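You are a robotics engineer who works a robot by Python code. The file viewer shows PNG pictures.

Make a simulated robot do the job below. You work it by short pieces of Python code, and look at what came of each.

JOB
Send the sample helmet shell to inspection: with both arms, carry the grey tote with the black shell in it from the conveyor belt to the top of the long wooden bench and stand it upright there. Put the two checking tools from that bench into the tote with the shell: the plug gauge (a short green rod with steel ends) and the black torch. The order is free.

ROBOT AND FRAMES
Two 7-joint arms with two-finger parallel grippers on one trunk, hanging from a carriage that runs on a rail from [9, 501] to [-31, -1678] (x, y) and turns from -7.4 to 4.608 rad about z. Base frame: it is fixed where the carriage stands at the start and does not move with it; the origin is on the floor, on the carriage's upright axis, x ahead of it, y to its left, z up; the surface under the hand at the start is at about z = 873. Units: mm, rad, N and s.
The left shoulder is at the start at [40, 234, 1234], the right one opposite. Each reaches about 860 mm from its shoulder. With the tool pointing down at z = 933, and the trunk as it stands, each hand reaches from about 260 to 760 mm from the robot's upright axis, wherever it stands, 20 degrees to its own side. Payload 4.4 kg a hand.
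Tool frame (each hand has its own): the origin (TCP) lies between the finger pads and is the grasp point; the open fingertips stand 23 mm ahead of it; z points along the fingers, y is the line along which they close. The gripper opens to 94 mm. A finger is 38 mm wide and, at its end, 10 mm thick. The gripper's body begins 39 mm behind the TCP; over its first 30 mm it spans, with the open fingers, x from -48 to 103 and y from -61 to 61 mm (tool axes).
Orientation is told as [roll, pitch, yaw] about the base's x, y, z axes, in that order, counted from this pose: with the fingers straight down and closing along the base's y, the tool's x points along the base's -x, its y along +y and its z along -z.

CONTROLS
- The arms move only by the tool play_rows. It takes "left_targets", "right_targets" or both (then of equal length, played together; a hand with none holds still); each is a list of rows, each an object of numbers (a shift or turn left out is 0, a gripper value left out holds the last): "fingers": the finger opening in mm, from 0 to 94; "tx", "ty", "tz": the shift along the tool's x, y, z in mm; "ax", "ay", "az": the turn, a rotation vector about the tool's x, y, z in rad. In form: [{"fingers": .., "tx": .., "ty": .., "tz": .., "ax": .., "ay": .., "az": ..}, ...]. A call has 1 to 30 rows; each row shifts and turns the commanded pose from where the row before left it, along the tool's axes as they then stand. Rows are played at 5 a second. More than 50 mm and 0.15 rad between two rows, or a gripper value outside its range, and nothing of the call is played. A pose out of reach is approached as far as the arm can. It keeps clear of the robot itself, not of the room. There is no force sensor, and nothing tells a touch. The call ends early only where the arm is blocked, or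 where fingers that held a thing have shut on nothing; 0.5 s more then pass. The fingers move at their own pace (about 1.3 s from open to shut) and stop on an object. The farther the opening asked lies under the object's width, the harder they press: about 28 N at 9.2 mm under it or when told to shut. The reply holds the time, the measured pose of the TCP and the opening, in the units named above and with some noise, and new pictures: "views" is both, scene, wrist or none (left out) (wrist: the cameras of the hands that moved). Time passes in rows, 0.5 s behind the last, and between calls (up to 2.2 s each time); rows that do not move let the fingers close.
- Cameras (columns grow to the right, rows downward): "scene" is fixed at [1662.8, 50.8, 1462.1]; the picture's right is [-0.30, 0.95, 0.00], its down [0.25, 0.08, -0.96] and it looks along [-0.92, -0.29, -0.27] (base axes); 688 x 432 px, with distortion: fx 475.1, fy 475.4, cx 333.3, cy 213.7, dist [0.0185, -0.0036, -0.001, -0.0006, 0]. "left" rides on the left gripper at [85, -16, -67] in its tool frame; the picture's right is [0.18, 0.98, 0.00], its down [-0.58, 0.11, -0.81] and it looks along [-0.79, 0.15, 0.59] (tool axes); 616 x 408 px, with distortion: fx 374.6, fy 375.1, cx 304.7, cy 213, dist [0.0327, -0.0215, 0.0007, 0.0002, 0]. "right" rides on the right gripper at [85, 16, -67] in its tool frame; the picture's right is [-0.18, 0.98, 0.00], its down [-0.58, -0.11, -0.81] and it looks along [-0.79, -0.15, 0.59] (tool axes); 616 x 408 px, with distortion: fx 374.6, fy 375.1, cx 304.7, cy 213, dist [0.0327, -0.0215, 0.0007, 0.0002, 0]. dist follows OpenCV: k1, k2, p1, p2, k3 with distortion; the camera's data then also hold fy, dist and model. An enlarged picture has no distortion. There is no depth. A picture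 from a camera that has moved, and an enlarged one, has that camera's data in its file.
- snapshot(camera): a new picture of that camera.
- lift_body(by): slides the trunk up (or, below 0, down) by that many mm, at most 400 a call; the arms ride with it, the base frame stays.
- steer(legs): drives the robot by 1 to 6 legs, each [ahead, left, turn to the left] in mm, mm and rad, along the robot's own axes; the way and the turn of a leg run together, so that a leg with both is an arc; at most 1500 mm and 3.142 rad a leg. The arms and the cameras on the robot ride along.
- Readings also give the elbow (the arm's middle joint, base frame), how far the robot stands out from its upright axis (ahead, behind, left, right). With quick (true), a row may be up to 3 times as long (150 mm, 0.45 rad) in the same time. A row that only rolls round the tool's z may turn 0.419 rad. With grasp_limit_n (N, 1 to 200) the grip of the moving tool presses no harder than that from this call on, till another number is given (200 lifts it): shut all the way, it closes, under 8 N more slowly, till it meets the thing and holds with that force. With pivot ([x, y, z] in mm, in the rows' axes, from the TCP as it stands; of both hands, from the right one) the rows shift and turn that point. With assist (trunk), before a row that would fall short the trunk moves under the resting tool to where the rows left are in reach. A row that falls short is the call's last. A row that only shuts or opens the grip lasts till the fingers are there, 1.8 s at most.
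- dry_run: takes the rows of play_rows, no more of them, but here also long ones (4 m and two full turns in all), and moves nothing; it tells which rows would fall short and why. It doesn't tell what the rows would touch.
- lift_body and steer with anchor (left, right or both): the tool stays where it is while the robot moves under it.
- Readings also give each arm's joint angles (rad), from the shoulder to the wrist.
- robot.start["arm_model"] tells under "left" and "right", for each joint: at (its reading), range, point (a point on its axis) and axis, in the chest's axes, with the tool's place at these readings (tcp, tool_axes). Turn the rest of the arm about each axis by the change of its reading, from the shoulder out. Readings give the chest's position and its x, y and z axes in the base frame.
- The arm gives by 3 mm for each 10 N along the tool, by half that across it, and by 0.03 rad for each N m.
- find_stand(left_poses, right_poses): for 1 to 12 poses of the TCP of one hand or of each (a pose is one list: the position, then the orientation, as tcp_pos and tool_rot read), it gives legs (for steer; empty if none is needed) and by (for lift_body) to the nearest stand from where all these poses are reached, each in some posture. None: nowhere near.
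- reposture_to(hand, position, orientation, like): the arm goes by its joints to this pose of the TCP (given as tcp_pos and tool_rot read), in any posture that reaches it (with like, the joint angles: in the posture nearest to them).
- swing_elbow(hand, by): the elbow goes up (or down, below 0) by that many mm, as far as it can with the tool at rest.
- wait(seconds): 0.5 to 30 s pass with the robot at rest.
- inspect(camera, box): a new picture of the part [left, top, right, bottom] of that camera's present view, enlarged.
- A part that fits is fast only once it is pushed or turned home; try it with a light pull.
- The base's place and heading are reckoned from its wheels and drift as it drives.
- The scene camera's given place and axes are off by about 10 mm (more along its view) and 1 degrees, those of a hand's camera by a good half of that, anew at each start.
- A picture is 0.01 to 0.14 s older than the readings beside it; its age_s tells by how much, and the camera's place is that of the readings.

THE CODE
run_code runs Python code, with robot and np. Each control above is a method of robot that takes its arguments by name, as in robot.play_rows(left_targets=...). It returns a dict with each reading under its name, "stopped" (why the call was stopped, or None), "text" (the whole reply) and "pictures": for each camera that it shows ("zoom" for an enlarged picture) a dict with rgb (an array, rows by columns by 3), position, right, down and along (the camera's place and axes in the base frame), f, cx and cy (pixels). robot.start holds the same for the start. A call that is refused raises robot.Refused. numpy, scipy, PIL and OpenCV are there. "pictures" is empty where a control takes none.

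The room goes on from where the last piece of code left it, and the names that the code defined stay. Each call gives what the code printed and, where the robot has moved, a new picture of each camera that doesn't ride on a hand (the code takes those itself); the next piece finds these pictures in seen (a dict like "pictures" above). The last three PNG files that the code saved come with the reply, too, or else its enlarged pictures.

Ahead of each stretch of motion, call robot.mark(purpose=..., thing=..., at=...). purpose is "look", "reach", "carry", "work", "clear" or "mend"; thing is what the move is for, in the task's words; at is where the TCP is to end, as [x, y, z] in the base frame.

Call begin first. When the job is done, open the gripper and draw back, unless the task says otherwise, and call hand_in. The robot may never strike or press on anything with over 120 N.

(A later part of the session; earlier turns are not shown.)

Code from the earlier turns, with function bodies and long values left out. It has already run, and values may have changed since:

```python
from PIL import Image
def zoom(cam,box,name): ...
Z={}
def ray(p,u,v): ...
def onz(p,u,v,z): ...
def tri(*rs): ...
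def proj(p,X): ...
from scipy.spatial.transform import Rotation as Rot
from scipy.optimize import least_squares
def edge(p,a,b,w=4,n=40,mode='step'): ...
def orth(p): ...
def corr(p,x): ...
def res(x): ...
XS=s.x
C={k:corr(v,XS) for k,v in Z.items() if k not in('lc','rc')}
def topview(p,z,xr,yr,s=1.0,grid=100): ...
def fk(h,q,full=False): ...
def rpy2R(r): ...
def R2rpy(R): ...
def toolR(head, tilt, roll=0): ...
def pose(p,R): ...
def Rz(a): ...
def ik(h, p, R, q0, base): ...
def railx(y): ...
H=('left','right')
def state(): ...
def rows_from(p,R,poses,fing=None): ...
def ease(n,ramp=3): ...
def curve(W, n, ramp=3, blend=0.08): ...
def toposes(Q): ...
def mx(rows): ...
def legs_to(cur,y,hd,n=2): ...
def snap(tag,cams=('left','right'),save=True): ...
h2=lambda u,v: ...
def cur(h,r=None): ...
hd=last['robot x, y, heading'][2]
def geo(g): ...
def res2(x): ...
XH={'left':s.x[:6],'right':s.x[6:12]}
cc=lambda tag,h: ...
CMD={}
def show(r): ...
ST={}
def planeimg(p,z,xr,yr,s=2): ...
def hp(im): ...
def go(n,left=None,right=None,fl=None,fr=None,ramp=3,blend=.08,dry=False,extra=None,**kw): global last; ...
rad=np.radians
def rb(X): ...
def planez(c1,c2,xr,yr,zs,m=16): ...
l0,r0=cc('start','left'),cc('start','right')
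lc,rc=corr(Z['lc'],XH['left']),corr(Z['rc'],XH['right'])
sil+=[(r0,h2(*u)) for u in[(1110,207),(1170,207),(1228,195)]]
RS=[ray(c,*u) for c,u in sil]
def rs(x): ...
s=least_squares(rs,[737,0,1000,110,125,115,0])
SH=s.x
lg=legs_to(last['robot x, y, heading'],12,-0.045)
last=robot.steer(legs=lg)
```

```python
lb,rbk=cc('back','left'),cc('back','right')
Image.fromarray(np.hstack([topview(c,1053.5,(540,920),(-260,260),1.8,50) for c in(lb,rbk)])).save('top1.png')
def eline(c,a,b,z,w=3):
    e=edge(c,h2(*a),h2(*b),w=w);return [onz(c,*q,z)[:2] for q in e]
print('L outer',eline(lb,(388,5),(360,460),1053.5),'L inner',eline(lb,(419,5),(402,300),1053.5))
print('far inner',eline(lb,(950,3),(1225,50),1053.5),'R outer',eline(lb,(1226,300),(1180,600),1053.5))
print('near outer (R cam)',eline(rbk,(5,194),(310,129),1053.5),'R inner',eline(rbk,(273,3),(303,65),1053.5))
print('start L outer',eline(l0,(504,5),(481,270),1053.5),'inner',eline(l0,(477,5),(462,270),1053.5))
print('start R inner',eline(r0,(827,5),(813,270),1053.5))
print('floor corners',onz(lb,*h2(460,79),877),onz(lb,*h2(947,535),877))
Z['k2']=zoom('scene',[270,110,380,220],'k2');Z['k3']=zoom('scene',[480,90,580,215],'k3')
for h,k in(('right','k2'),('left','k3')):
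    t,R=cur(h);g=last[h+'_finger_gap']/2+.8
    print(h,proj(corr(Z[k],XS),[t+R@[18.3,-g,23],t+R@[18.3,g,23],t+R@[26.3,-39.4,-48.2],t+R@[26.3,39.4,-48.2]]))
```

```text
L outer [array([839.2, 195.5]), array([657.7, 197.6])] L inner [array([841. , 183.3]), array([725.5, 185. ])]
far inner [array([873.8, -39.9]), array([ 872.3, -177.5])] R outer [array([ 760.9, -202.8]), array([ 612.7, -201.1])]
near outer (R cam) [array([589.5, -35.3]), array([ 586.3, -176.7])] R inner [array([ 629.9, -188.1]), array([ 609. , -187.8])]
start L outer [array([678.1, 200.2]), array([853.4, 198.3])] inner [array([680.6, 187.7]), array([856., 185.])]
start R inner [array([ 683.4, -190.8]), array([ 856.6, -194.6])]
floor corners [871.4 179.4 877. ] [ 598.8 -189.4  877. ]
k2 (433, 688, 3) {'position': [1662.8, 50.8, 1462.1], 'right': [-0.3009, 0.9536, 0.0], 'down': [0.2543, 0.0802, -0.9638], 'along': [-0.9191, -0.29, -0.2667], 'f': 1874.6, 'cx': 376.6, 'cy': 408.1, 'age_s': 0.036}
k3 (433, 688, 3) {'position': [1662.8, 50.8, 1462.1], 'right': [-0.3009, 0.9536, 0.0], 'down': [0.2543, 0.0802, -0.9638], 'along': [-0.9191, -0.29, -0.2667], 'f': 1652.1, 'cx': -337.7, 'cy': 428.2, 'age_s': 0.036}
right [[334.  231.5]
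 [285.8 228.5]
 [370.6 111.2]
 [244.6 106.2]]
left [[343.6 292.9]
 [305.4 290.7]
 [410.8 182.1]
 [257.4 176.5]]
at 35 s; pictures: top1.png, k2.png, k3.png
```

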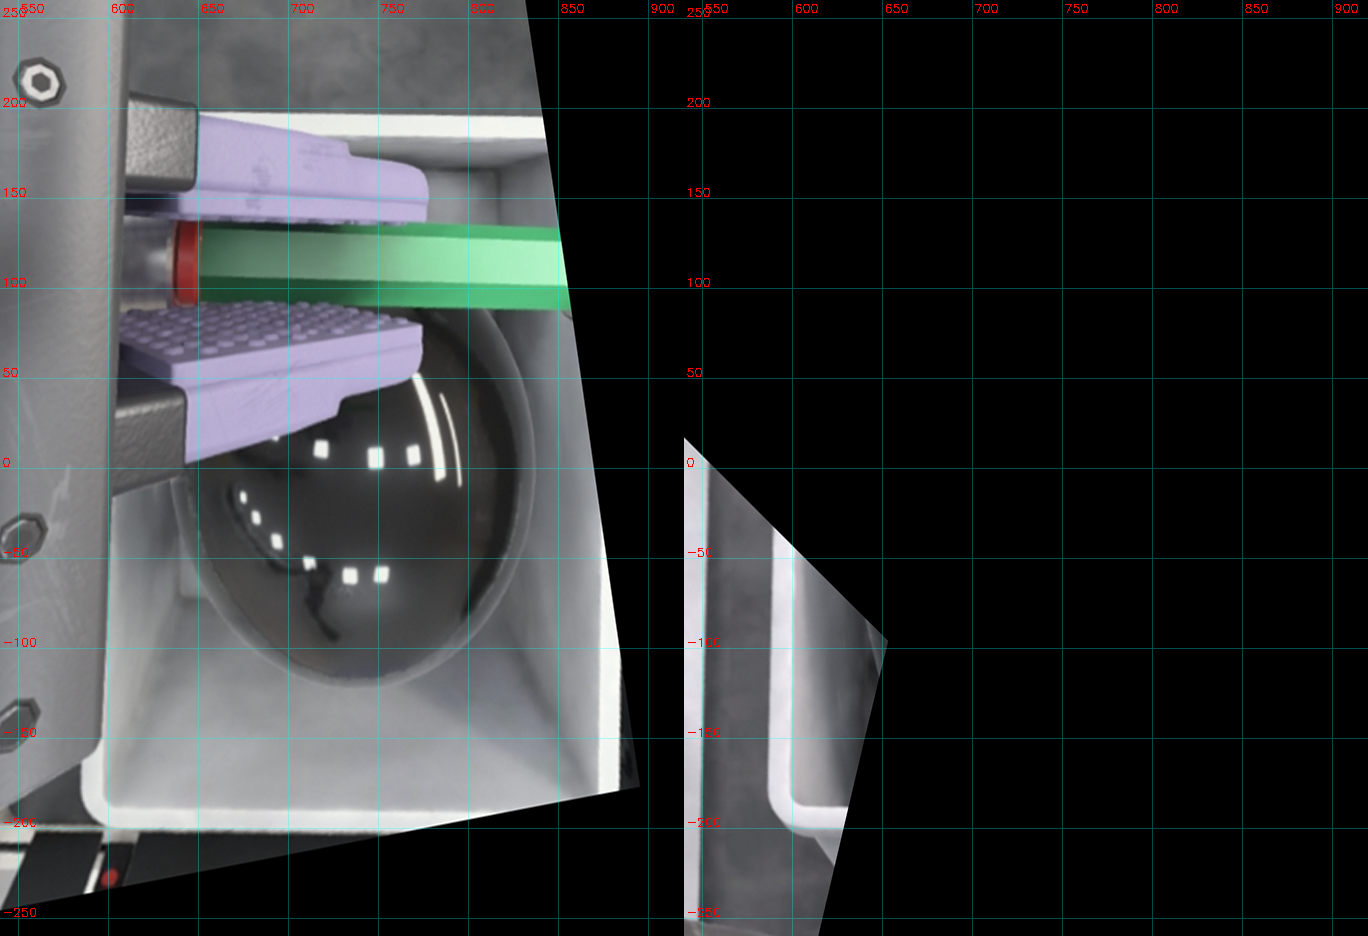

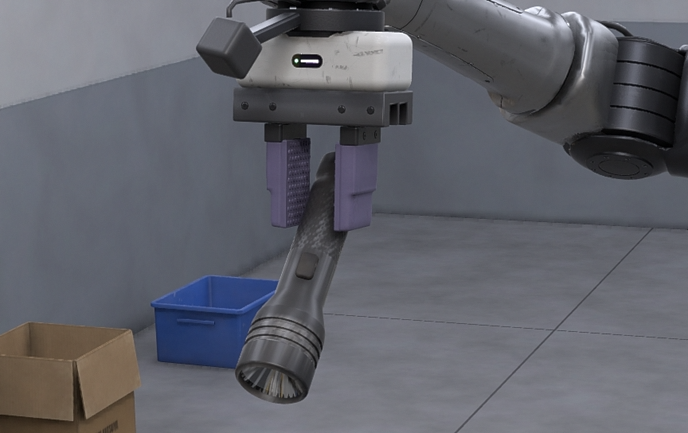

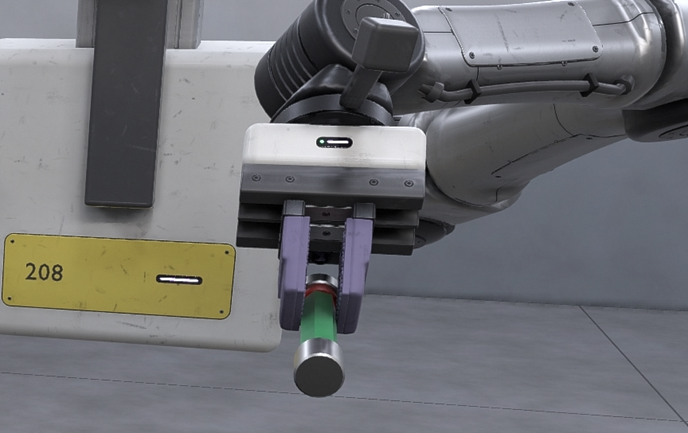

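```python
sil2=sil+[(lb,h2(*u)) for u in[(655,113),(720,86),(800,75),(880,85),(950,113),(1020,167),(1062,232),(1077,300),(1066,370),(1030,435),(970,490),(900,523),(825,536)]]
RS=[ray(c,*u) for c,u in sil2]
def Mx(x):return np.diag(1/x[3:6])@Rot.from_euler('xz',x[6:8]).as_matrix().T
def rs(x):
    out=[]
    for o,d in RS:
        M=Mx(x);o2=M@(o-x[:3]);d2=M@d;d2/=np.linalg.norm(d2)
        out.append((np.linalg.norm(np.cross(o2,d2))-1)*115)
    return np.r_[out,x[6:8]*2]
s=least_squares(rs,[737,0,1000,100,125,115,0,0]);SH=s.x;print(SH,np.degrees(SH[6:]),s.fun)
def shd(X):return ((np.linalg.norm((np.atleast_2d(X)-SH[:3])@Mx(SH).T,axis=1)-1)*112).min()
def intool(h,p,u,v):
    t,R=cur(h);o,d=ray(p,u,v);o=R.T@(o-t);d=R.T@d;return o,d
# torch end: along its known axis in the tool
a=rad(47.6);tc=np.array([-11,16.])
ends={'right':(np.array([-11,0,16.]),np.array([np.cos(a),0,np.sin(a)]),130,22,38,15),'left':(np.array([-11.5,0,18.]),np.array([np.cos(rad(55)),0,np.sin(rad(55))]),89,12.5,40,12.5)}
for h,k in(('right','k2'),('left','k3')):
    t,R=cur(h);c,ax,L1,r1,L0,r0_=ends[h];print(h,'end px',proj(corr(Z[k],XS),t+R@(c+ax*L1)))
def box(x,y,z):return np.array(np.meshgrid(np.linspace(*x,5),np.linspace(*y,5),np.linspace(*z,4))).reshape(3,-1).T
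for h,ps,op in(('left',[(650,154),(657,154),(665,154)],34),('right',[(660,-152),(670,-152),(680,-152)],42)):
    for x,y in ps:
        t=np.array([x,y,1020.]);R=toolR(-.014,0);c,ax,L1,r1,L0,r0_=ends[h]
        print(h,x,'body',round(shd(t+box((-27,27),(-49,49),(-75,-39))@R.T),1),'fingers',round(shd(t+box((-19,19),(-op/2-13,op/2+13),(-39,23))@R.T),1),'low end',t+R@(c+ax*L1)-[0,0,r1*ax[0]],'tail x',round((t+R@(c-ax*L0))[0]-r0_*ax[2]))
```

```text
[ 736.9    2.6 1009.6  110.8  129.9  108.3   -0.2    0. ] [-13.9   2.7] [ 2.5  0.3 -1.9 -1.   0.7  1.6  2.6  1.5 -0.1 -3.5 -3.8 -2.4  1.2  0.8
  1.5  1.6  1.5  0.7  1.2 -2.8 -1.2 -1.5 -7.1 -3.2  1.4  4.9  5.6  4.8
 -1.2  1.7  2.9 -0.5 -0.4 -1.  -1.9 -2.7 -2.7 -2.  -1.2 -0.6  0.   0.8
  0.8 -0.2 -0.5  0.1]
right end px [[269.2 394.2]]
left end px [[320.6 375. ]]
left 650 body 10.0 fingers 13.2 low end [689.5 153.4 921.9] tail x 605
left 657 body 6.7 fingers 9.6 low end [696.5 153.4 921.9] tail x 612
left 665 body 3.3 fingers 5.8 low end [704.5 153.4 921.9] tail x 620
right 660 body 1.8 fingers 8.9 low end [ 736.7 -153.1  893.2] tail x 612
right 670 body -2.4 fingers 4.2 low end [ 746.7 -153.1  893.2] tail x 622
right 680 body -5.7 fingers 0.3 low end [ 756.7 -153.1  893.2] tail x 632
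at 35 s; pictures: none, as the robot has not moved
```

```python
def rebase(old,new):
    for h in H:
        c=np.array(CMD[h]);c[:3]=Rz(new[2]-old[2])@(c[:3]-[old[0],old[1],0])+[new[0],new[1],0];c[3]+=new[2]-old[2];CMD[h]=c
        print(h,c[:3],np.round(c[3:],3).tolist(),last[h+'_tcp_pos'],last[h+'_tool_rot'])
rebase(ST['pre2']['robot x, y, heading'],last['robot x, y, heading'])
ty=-.014
n=16
QL=curve([list(CMD['left']),[668,155,1185,ty,0.05],[663,155,1090,ty,0],[654,153,1021,ty,0]],n,4,.05)
QR=curve([list(CMD['right']),[664,-157,1245,ty,0],[662,-157,1100,ty,0],[654,-154,1027,ty,0]],n,4,.05)
print(np.c_[QL[:,:3],np.degrees(QL[:,4]),QR[:,:3]])
robot.mark(purpose='carry',thing='plug gauge and black torch',at=[654,153,1021])
ok=go(n,left=QL,right=QR)
snap('ins');ST['ins']=last
Z['k1']=zoom('scene',[320,170,570,340],'k1')
```

```text
left [ 705.5  134.2 1270. ] [-0.045, 0.838] [706.5, 131.5, 1271.9] [-0.003, 0.837, 3.094]
right [ 615.4 -312.2 1260. ] [-0.045, 0.1] [617.9, -312.5, 1260.6] [-0.001, 0.101, 3.099]
[[ 704.8  134.7 1268.3   47.1  616.8 -307.7 1259.6]
 [ 702.8  135.8 1263.7   44.6  620.5 -295.8 1258.4]
 [ 699.5  137.6 1256.2   40.7  626.6 -276.5 1256.6]
 [ 694.9  140.1 1245.9   35.2  634.9 -249.7 1254. ]
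 [ 689.8  142.9 1234.4   29.1  644.3 -220.  1251.1]
 [ 684.7  145.8 1222.9   23.   653.5 -190.5 1248. ]
 [ 679.6  148.6 1211.4   16.9  661.1 -166.1 1240. ]
 [ 674.6  151.4 1199.8   10.8  663.4 -157.6 1216.8]
 [ 669.9  153.8 1185.5    5.3  663.2 -157.  1186.1]
 [ 666.8  154.9 1160.     2.3  662.8 -157.  1154.8]
 [ 664.9  155.  1126.6    1.1  662.2 -157.  1123.5]
 [ 662.6  154.8 1092.4    0.3  660.7 -156.5 1092.3]
 [ 659.3  154.2 1061.8    0.   658.1 -155.5 1064.3]
 [ 656.4  153.5 1039.7    0.   655.9 -154.7 1044.1]
 [ 654.7  153.1 1026.1    0.   654.5 -154.2 1031.7]
 [ 654.   153.  1021.     0.   654.  -154.  1027. ]]
left max step [34.2, 0.107]
right max step [31.3, 0.02]
time: 39.4
left_tcp_pos: [655.5, 149.9, 1021.6]
left_tool_rot: [0.002, 0.006, 3.123]
left_finger_gap: 17.5
left_joint angles: [1.649, 0.435, -1.874, 1.206, -1.408, 1.34, 0.764]
left_elbow: [405.5, 353.4, 1251.5]
right_tcp_pos: [656.0, -156.1, 1028.7]
right_tool_rot: [0.002, 0.006, 3.132]
right_finger_gap: 29.1
right_joint angles: [1.721, 0.295, -2.028, 1.089, -1.244, 1.276, 0.682]
right_elbow: [390.5, -326.4, 1271.6]
left joints allow a turn about the tool's z of: [3.665, -2.269]
right joints allow a turn about the tool's z of: [2.443, -3.665]
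trunk travel left (down, up): [-372.0, 398.0]
robot x, y, heading: [-0.8, 6.0, -0.045]
chest position: [-0.8, 5.4, 1234.3] 
stopped: None
k1 (433, 688, 3) {'position': [1662.8, 50.8, 1462.1], 'right': [-0.3009, 0.9536, 0.0], 'down': [0.2543, 0.0802, -0.9638], 'along': [-0.9191, -0.29, -0.2667], 'f': 1212.3, 'cx': 59.9, 'cy': 111.2, 'age_s': 0.035}
at 39 s; pictures: scene, left.png, right.png, k1.png
```

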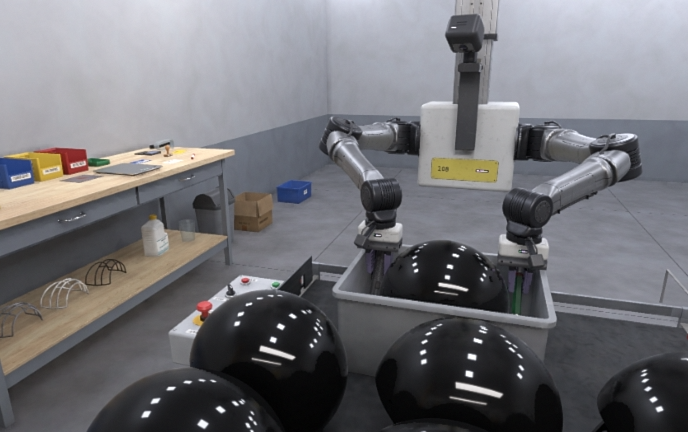

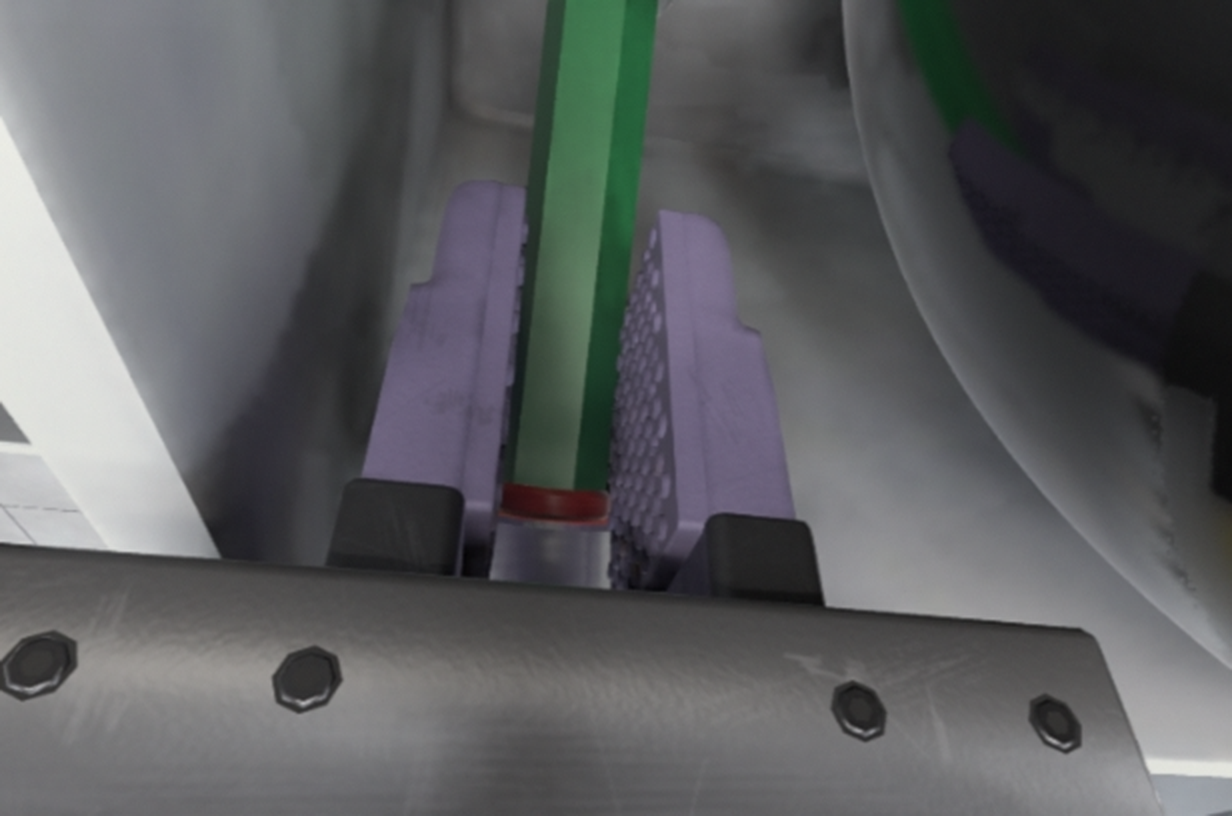

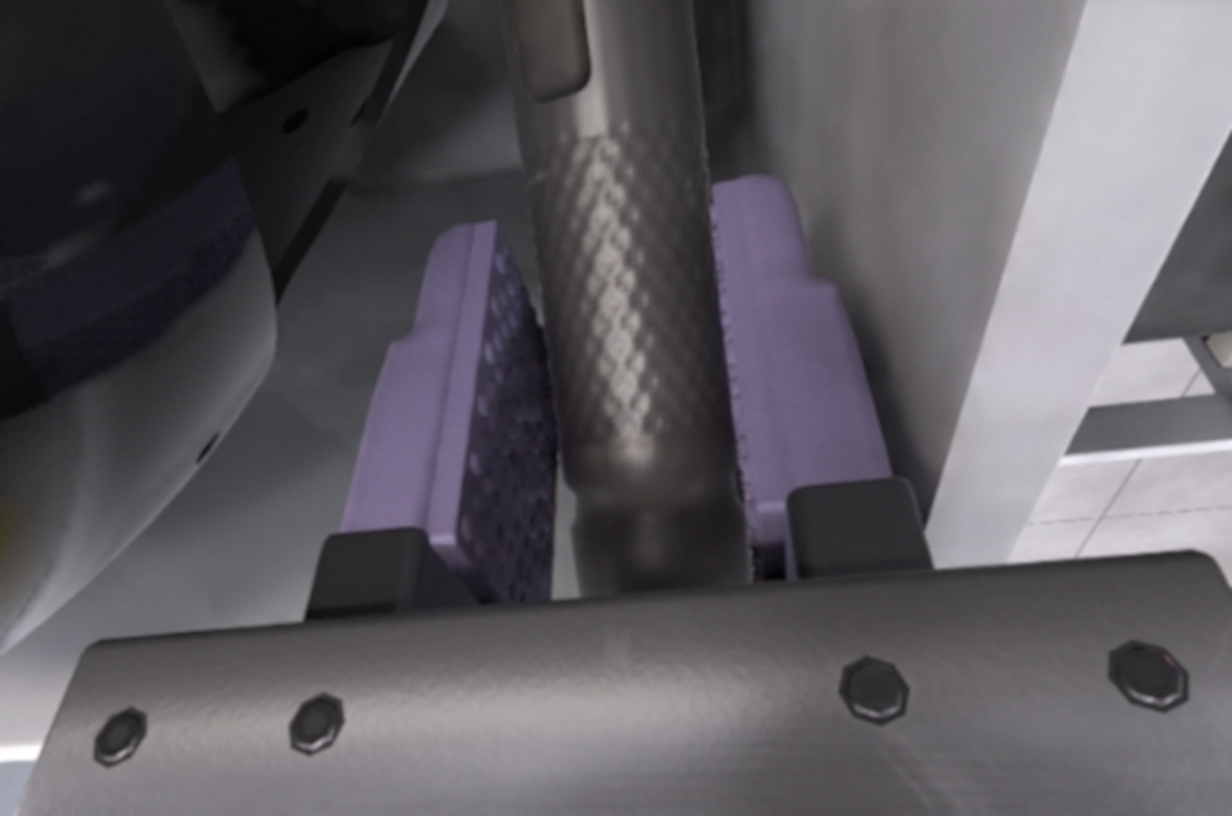

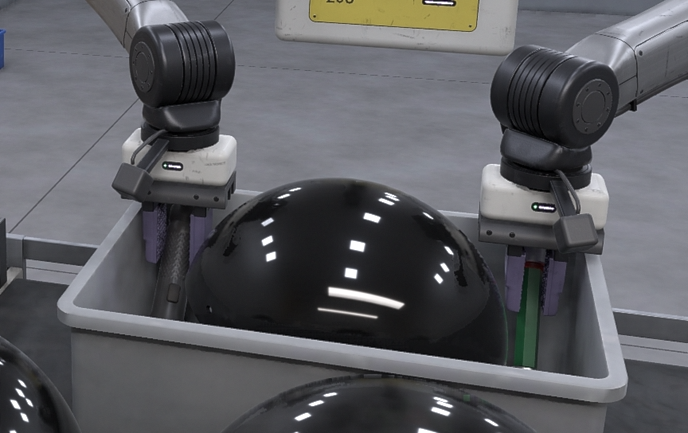

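```python
li,ri=cc('ins','left'),cc('ins','right')
for z in(1053.5,):
    print('L inner',eline(li,(3,122),(218,552),z),'outer',eline(li,(45,462),(106,547),z))
    print('R inner',eline(ri,(1084,5),(928,520),z),'outer',eline(ri,(1228,135),(1125,340),z))
print('near wall',onz(li,*h2(1190,760),1053.5),onz(ri,*h2(20,746),1053.5))
robot.mark(purpose='clear',thing='plug gauge and black torch',at=[654,153,1021])
last=robot.play_rows(left_targets=[{'fingers':34},{}],right_targets=[{'fingers':37},{}]);show(last)
snap('rel')
Z['k1']=zoom('scene',[320,170,570,340],'k1')
```

```text
L inner [array([712.2, 186.4]), array([663.5, 187. ])] outer [array([678.5, 197.3]), array([663. , 197.6])]
R inner [array([ 717. , -190.2]), array([ 662. , -188.8])] outer [array([ 707. , -200.8]), array([ 688.9, -200.4])]
near wall [ 603.7   20.8 1053.5] [ 603.1  -14.3 1053.5]
time: 41.2
left_tcp_pos: [655.5, 150.0, 1021.5]
left_tool_rot: [0.0, 0.006, 3.123]
left_finger_gap: 34.5
left_joint angles: [1.648, 0.435, -1.874, 1.208, -1.408, 1.34, 0.766]
left_elbow: [405.5, 353.4, 1251.5]
right_tcp_pos: [655.6, -155.8, 1028.5]
right_tool_rot: [0.002, 0.006, 3.132]
right_finger_gap: 36.9
right_joint angles: [1.721, 0.297, -2.028, 1.094, -1.244, 1.274, 0.686]
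right_elbow: [390.5, -326.4, 1271.6]
left joints allow a turn about the tool's z of: [3.665, -2.269]
right joints allow a turn about the tool's z of: [2.443, -3.665]
trunk travel left (down, up): [-372.0, 398.0]
robot x, y, heading: [-0.8, 6.0, -0.045]
chest position: [-0.5, 5.5, 1234.4] 
stopped: None
k1 (433, 688, 3) {'position': [1662.8, 50.8, 1462.1], 'right': [-0.3009, 0.9536, 0.0], 'down': [0.2543, 0.0802, -0.9638], 'along': [-0.9191, -0.29, -0.2667], 'f': 1212.3, 'cx': 59.9, 'cy': 111.2, 'age_s': 0.04}
at 41 s; pictures: scene, left.png, right.png, k1.png
```

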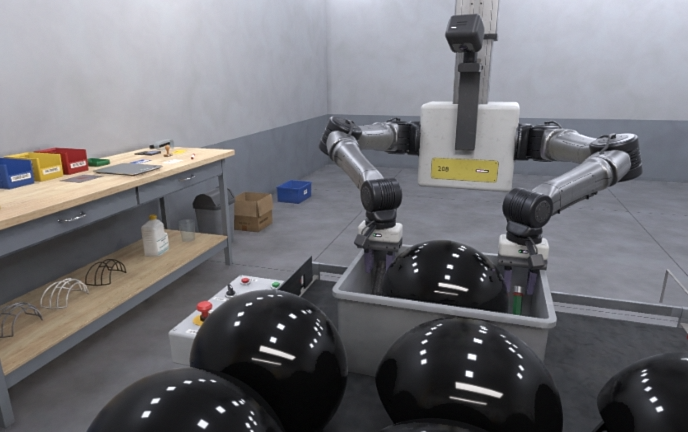

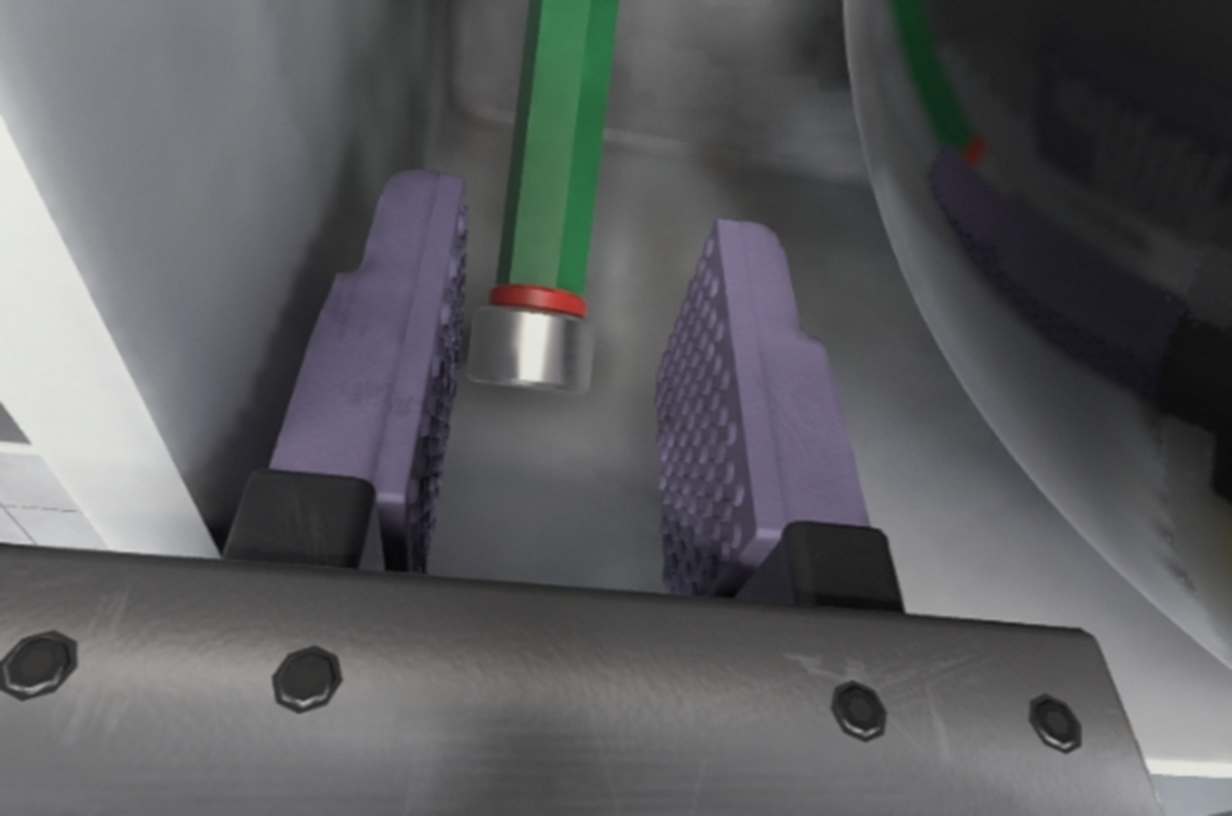

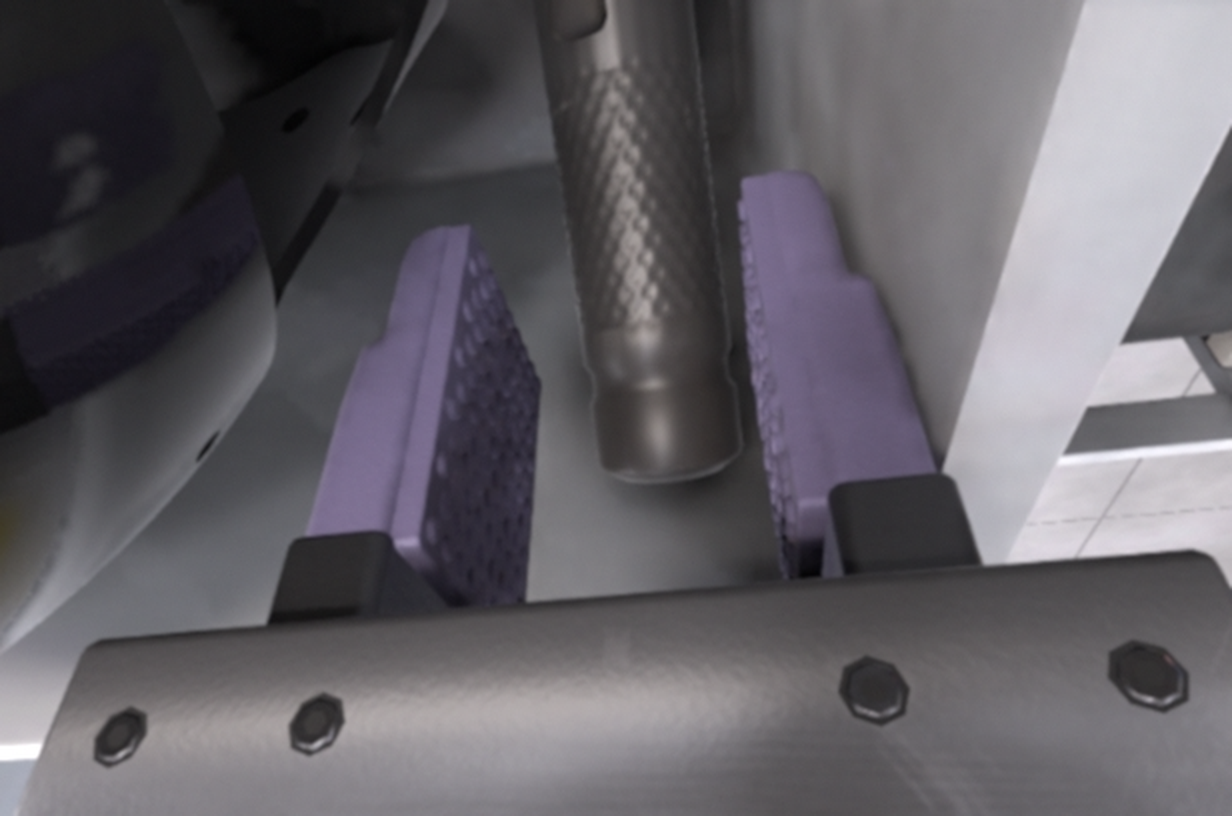

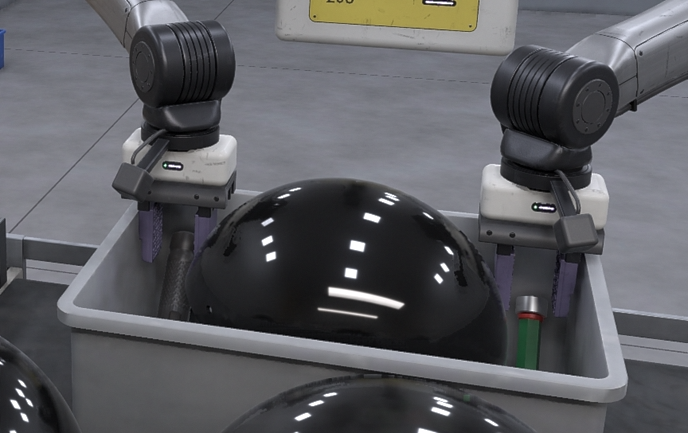

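```python
for h in H:
    CMD[h]=np.array([*((np.array(last[h+'_tcp_pos'])+ST['ins'][h+'_tcp_pos'])/2),last[h+'_tool_rot'][2]-np.pi,0.004])
TT=rad(18)
n=14
QL=curve([list(CMD['left']),[657,152,1097,ty,.05],[728,191.5,1102,ty,TT],[731,191.5,1040,ty,TT]],n,2.5,.05)
QR=curve([list(CMD['right']),[657,-156,1097,ty,.05],[728,-196.2,1102,ty,TT],[726,-196.2,1040,ty,TT]],n,2.5,.05)
print(np.c_[QL[:,:3],np.degrees(QL[:,4]),QR[:,:3]])
for Q in(QL,QR):print([round(float(min(shd(q[:3]+box((-27,27),(-49,49),(-75,-39))@toolR(*q[3:]).T),shd(q[:3]+box((-19,19),(-35,35),(-39,23))@toolR(*q[3:]).T)))) for q in Q])
robot.mark(purpose='reach',thing='grey tote',at=[731,191.5,1040])
ok=go(n,left=QL,right=QR,fl={5:46},fr={5:46})
snap('rim');ST['rim']=last
Z['k1']=zoom('scene',[320,170,570,340],'k1')
```

```text
[[ 655.6  150.1 1026.1    0.4  655.9 -156.  1033. ]
 [ 655.8  150.4 1038.2    0.8  656.1 -156.  1044.7]
 [ 656.2  150.9 1057.1    1.5  656.4 -156.  1063. ]
 [ 656.7  151.5 1075.9    2.1  657.  -156.2 1081. ]
 [ 659.8  153.5 1091.6    3.3  661.7 -158.7 1094.2]
 [ 671.3  160.  1097.7    5.9  674.6 -166.  1098.1]
 [ 686.9  168.6 1099.1    9.2  689.8 -174.6 1099.3]
 [ 702.7  177.4 1100.2   12.6  705.1 -183.3 1100.4]
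 [ 717.8  185.8 1100.4   15.8  719.4 -191.4 1100.2]
 [ 727.1  190.7 1092.7   17.7  726.7 -195.7 1091.5]
 [ 729.3  191.5 1075.5   18.   727.1 -196.2 1074.4]
 [ 730.2  191.5 1056.6   18.   726.5 -196.2 1056.1]
 [ 730.8  191.5 1044.5   18.   726.1 -196.2 1044.4]
 [ 731.   191.5 1040.    18.   726.  -196.2 1040. ]]
[4, 5, 9, 16, 23, 27, 30, 36, 41, 39, 32, 26, 24, 23]
[12, 13, 15, 19, 24, 26, 29, 34, 39, 38, 34, 31, 31, 31]
left max step [18.9, 0.059]
right max step [18.3, 0.057]
time: 45.2
left_tcp_pos: [729.0, 192.0, 1040.9]
left_tool_rot: [-0.004, 0.306, 3.129]
left_finger_gap: 45.6
left_joint angles: [1.653, 0.447, -1.878, 1.073, -1.573, 1.127, 0.688]
left_elbow: [403.7, 359.3, 1252.0]
right_tcp_pos: [727.0, -193.3, 1038.1]
right_tool_rot: [0.001, 0.313, 3.128]
right_finger_gap: 46.2
right_joint angles: [1.707, 0.304, -2.049, 0.969, -1.395, 1.035, 0.63]
right_elbow: [391.0, -331.5, 1271.8]
left joints allow a turn about the tool's z of: [3.665, -2.269]
right joints allow a turn about the tool's z of: [2.443, -3.491]
trunk travel left (down, up): [-372.0, 398.0]
robot x, y, heading: [-0.8, 6.0, -0.045]
chest position: [-0.7, 7.1, 1235.3] 
stopped: None
k1 (433, 688, 3) {'position': [1662.8, 50.8, 1462.1], 'right': [-0.3009, 0.9536, 0.0], 'down': [0.2543, 0.0802, -0.9638], 'along': [-0.9191, -0.29, -0.2667], 'f': 1212.3, 'cx': 59.9, 'cy': 111.2, 'age_s': 0.069}
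at 45 s; pictures: scene, left.png, right.png, k1.png
```

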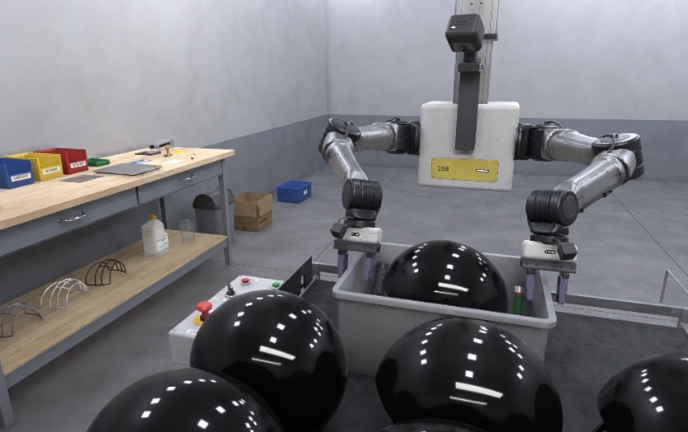

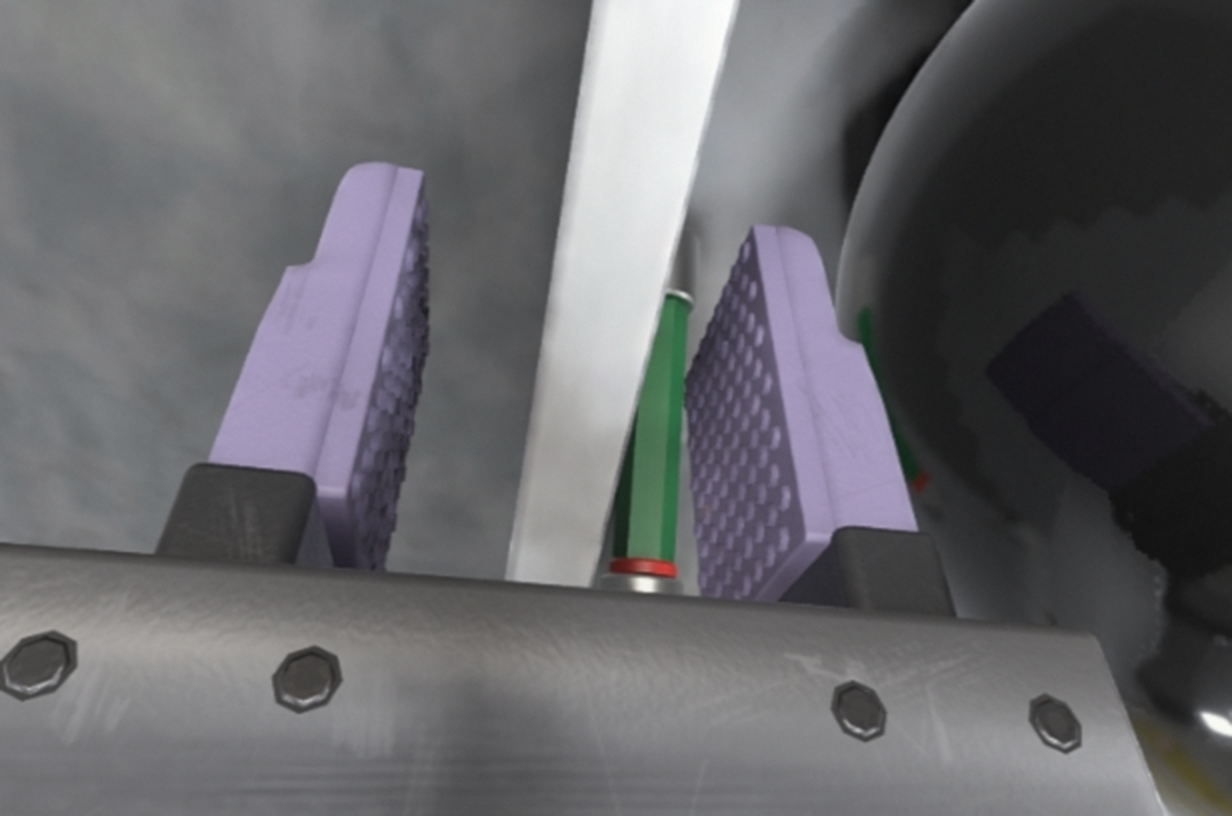

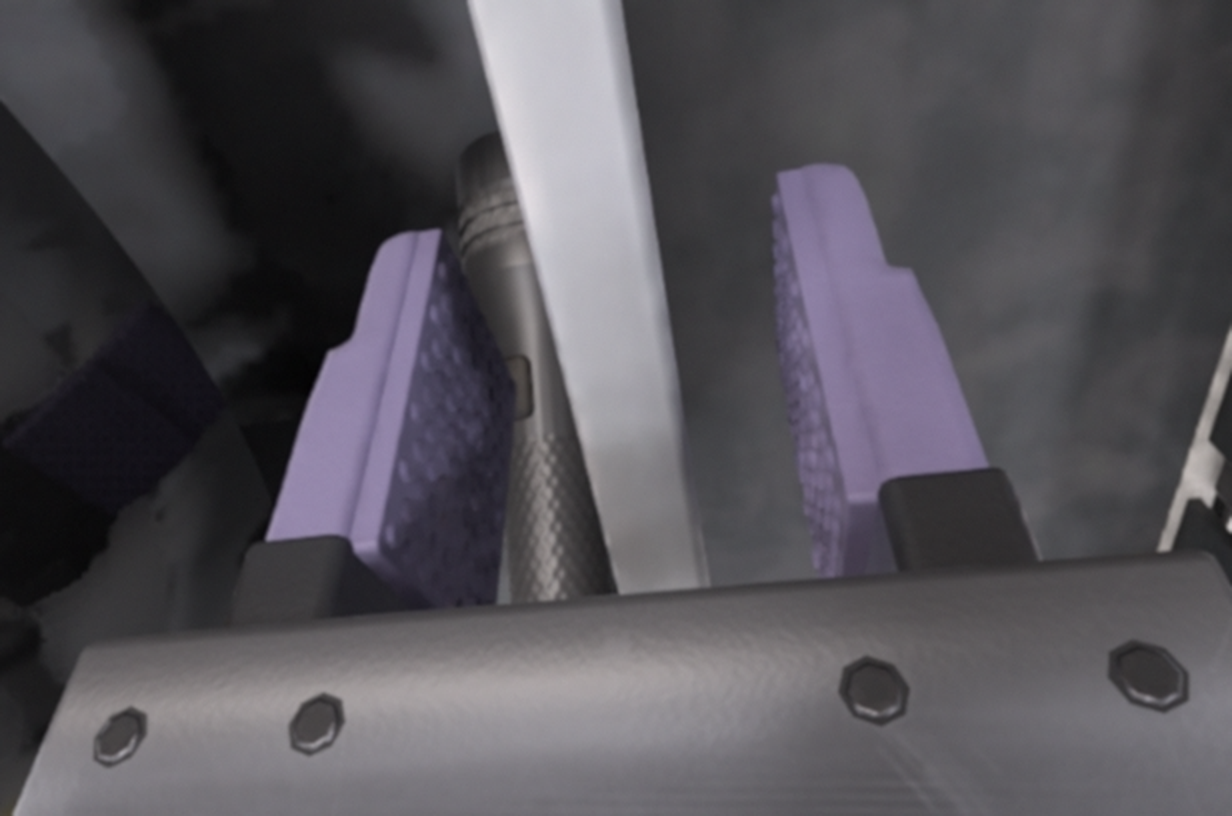

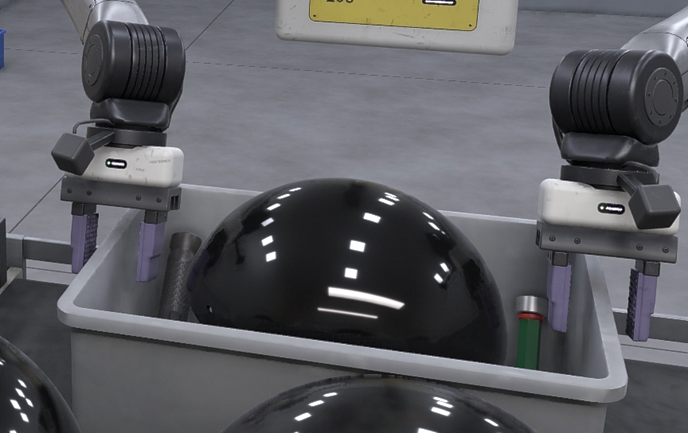

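```python
last=robot.play_rows(left_targets=[{'fingers':0}],right_targets=[{'fingers':0}]);show(last)
ST['shut']=last;snap('shut',save=False)
if min(last['left_finger_gap'],last['right_finger_gap'])>5 and max(last['left_finger_gap'],last['right_finger_gap'])<16:
    robot.mark(purpose='carry',thing='grey tote with the black shell',at=[160,-1948,1067])
    dv=lambda h,x,z:list(CMD[h]+np.r_[Rz(ty)@[x,0,z],0,0])
    ok=go(13,left=[dv('left',-8,85),dv('left',-105,150)],right=[dv('right',-8,85),dv('right',-105,150)],ramp=4,blend=.12)
snap('up');ST['up']=last
Z['k1']=zoom('scene',[300,110,590,330],'k1')
```

```text
time: 46.6
left_tcp_pos: [729.6, 190.8, 1041.1]
left_tool_rot: [0.01, 0.306, 3.126]
left_finger_gap: 13.0
left_joint angles: [1.649, 0.45, -1.873, 1.075, -1.566, 1.122, 0.681]
left_elbow: [406.6, 359.9, 1253.7]
right_tcp_pos: [727.4, -195.3, 1037.7]
right_tool_rot: [-0.009, 0.314, 3.121]
right_finger_gap: 12.9
right_joint angles: [1.705, 0.309, -2.046, 0.972, -1.391, 1.03, 0.632]
right_elbow: [390.7, -332.7, 1273.3]
left joints allow a turn about the tool's z of: [3.665, -2.269]
right joints allow a turn about the tool's z of: [2.443, -3.491]
trunk travel left (down, up): [-372.0, 398.0]
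robot x, y, heading: [-0.8, 6.0, -0.045]
chest position: [-0.4, 6.7, 1235.3] 
stopped: None
left max step [21.9, 0.0]
right max step [21.9, 0.0]
time: 49.7
left_tcp_pos: [623.5, 193.8, 1188.6]
left_tool_rot: [0.011, 0.304, 3.128]
left_finger_gap: 13.0
left_joint angles: [1.95, 0.668, -1.834, 1.578, -1.513, 1.349, 0.92]
left_elbow: [353.4, 434.2, 1343.0]
right_tcp_pos: [620.3, -193.6, 1188.3]
right_tool_rot: [-0.006, 0.312, 3.122]
right_finger_gap: 12.9
right_joint angles: [2.063, 0.527, -2.035, 1.51, -1.374, 1.203, 0.888]
right_elbow: [328.1, -405.8, 1382.0]
left joints allow a turn about the tool's z of: [3.84, -2.094]
right joints allow a turn about the tool's z of: [2.269, -3.84]
trunk travel left (down, up): [-372.0, 398.0]
robot x, y, heading: [-0.9, 6.0, -0.045]
chest position: [-1.6, 5.6, 1234.1] 
stopped: None
k1 (433, 688, 3) {'position': [1662.8, 50.8, 1462.1], 'right': [-0.3009, 0.9536, 0.0], 'down': [0.2543, 0.0802, -0.9638], 'along': [-0.9191, -0.29, -0.2667], 'f': 937.0, 'cx': 124.6, 'cy': 203.9, 'age_s': 0.032}
at 50 s; pictures: scene, left.png, right.png, k1.png
```

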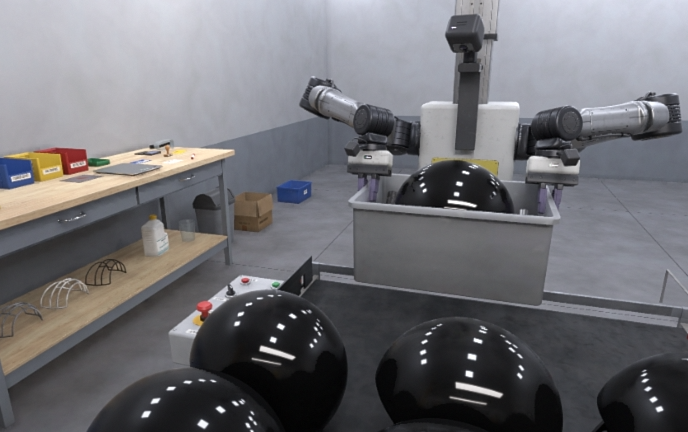

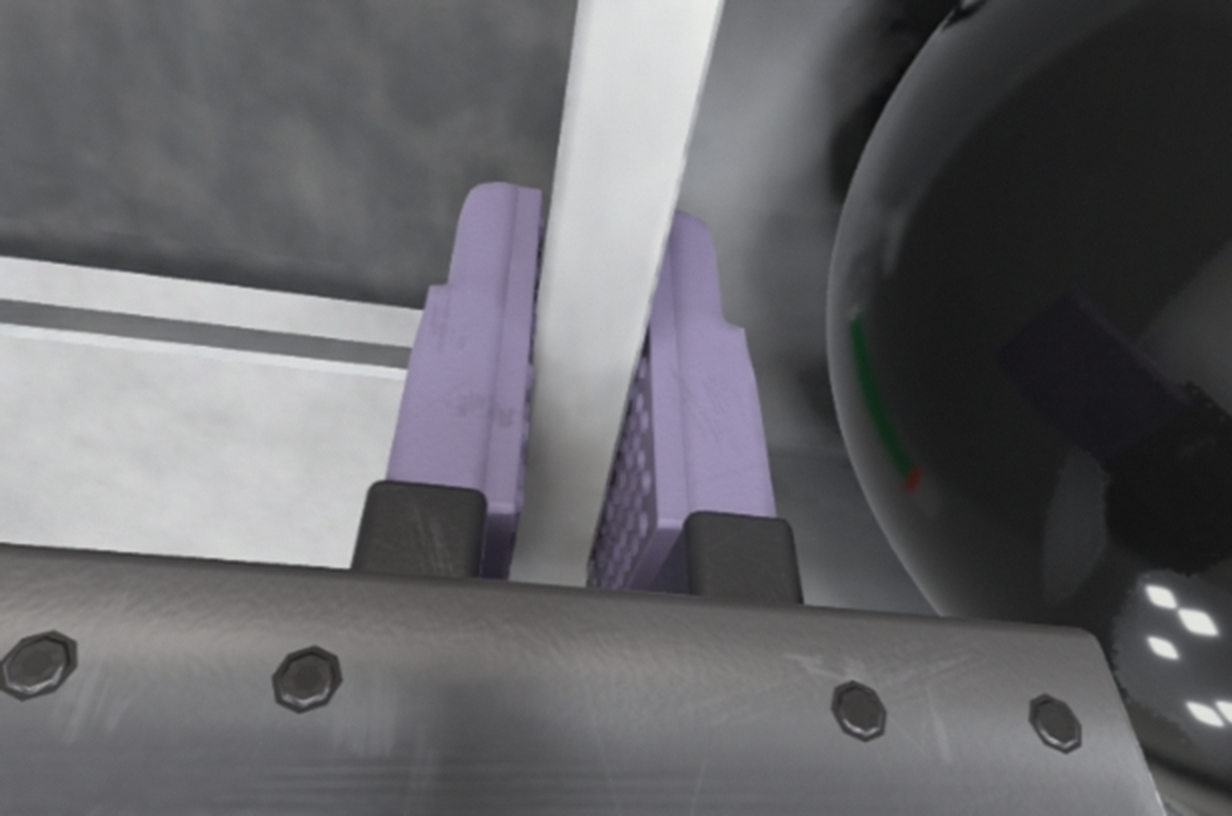

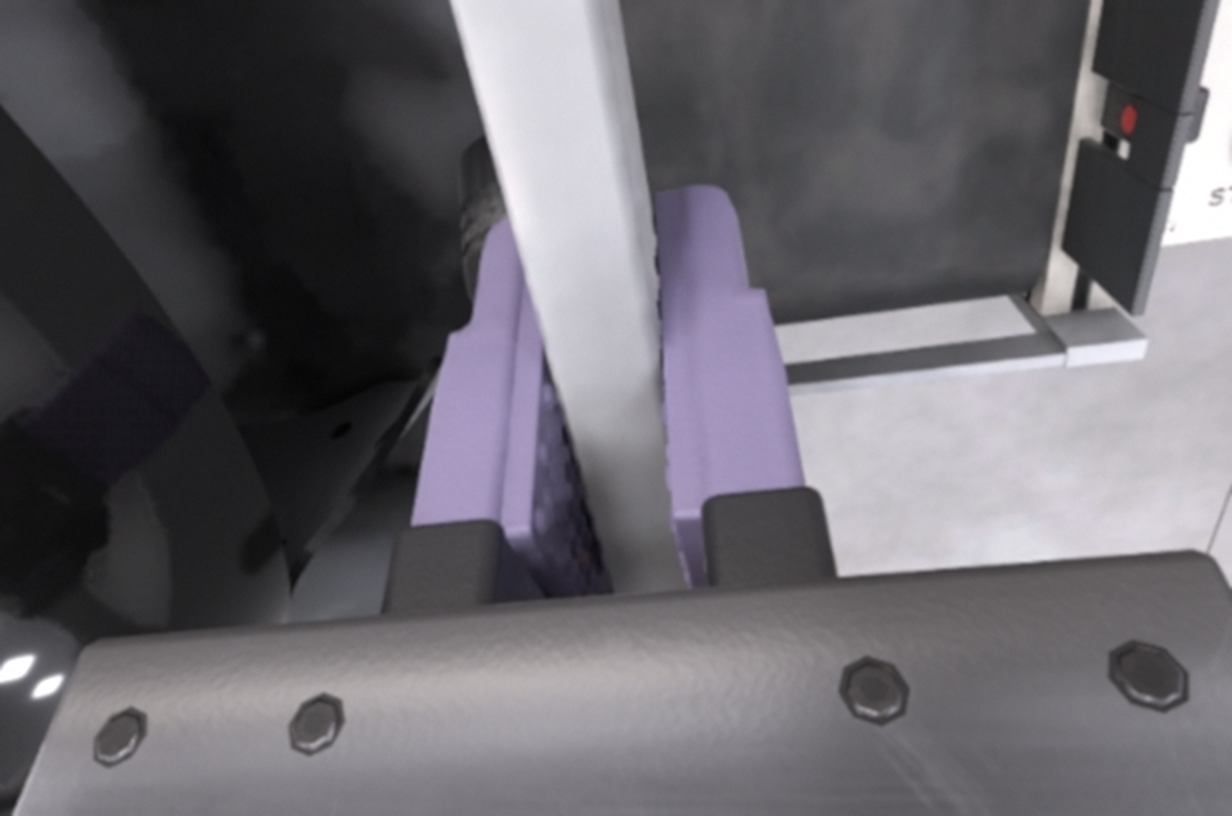

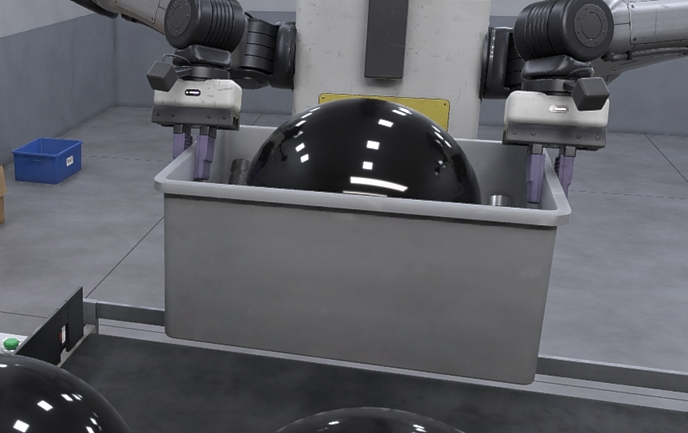

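```python
k=corr(Z['k1'],XS)
pt=tri(ray(cc('up','right'),*h2(1138,314)),ray(k,82,287));print('plate top',pt)
def onx(p,u,v,x):
    o,d=ray(p,u,v);return o+d*(x-o[0])/d[0]
tb=onx(k,350,361,771);print('tote bottom front',tb,'rim front',onx(k,350,196,781))
if tb[2]-pt[0][2]>40:
    lg=legs_to(last['robot x, y, heading'],-1322,-1.610);print(lg)
    last=robot.steer(legs=lg);show(last)
    rebase(ST['up']['robot x, y, heading'],last['robot x, y, heading'])
    snap('over');ST['over']=last
    Z['k1']=zoom('scene',[0,80,180,240],'k1')
```

```text
plate top (array([ 473.2, -391.3,  948.7]), [0.1, 0.1])
tote bottom front [ 771.     9.  1026.6] rim front [ 781.    -0.8 1204.2]
[[276.5225636065563, -622.7282429420064, -0.7825000000000001], [635.1541907567808, -246.64619742716386, -0.7825000000000001]]
time: 57.1
left_tcp_pos: [172.5, -1936.2, 1190.5]
left_tool_rot: [0.001, 0.31, 1.57]
left_finger_gap: 13.0
left_joint angles: [1.953, 0.667, -1.836, 1.58, -1.52, 1.354, 0.927]
left_elbow: [405.6, -1663.3, 1345.4]
right_tcp_pos: [-215.2, -1936.7, 1189.0]
right_tool_rot: [-0.013, 0.316, 1.564]
right_finger_gap: 12.9
right_joint angles: [2.061, 0.531, -2.033, 1.513, -1.379, 1.196, 0.89]
right_elbow: [-434.3, -1646.3, 1377.8]
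trunk travel left (down, up): [-371.0, 399.0]
robot x, y, heading: [-24.0, -1315.3, -1.6]
chest position: [-23.7, -1313.4, 1234.7] 
stopped: None
left [  172.8 -1939.2  1190. ] [-1.569, 0.314] [172.5, -1936.2, 1190.5] [0.001, 0.31, 1.57]
right [ -214.9 -1940.3  1190. ] [-1.569, 0.314] [-215.2, -1936.7, 1189.0] [-0.013, 0.316, 1.564]
k1 (433, 688, 3) {'position': [1662.8, 50.8, 1462.1], 'right': [-0.3009, 0.9536, 0.0], 'down': [0.2543, 0.0802, -0.9638], 'along': [-0.9191, -0.29, -0.2667], 'f': 1292.3, 'cx': 965.5, 'cy': 361.6, 'age_s': 0.034}
at 57 s; pictures: scene, left.png, right.png, k1.png
```

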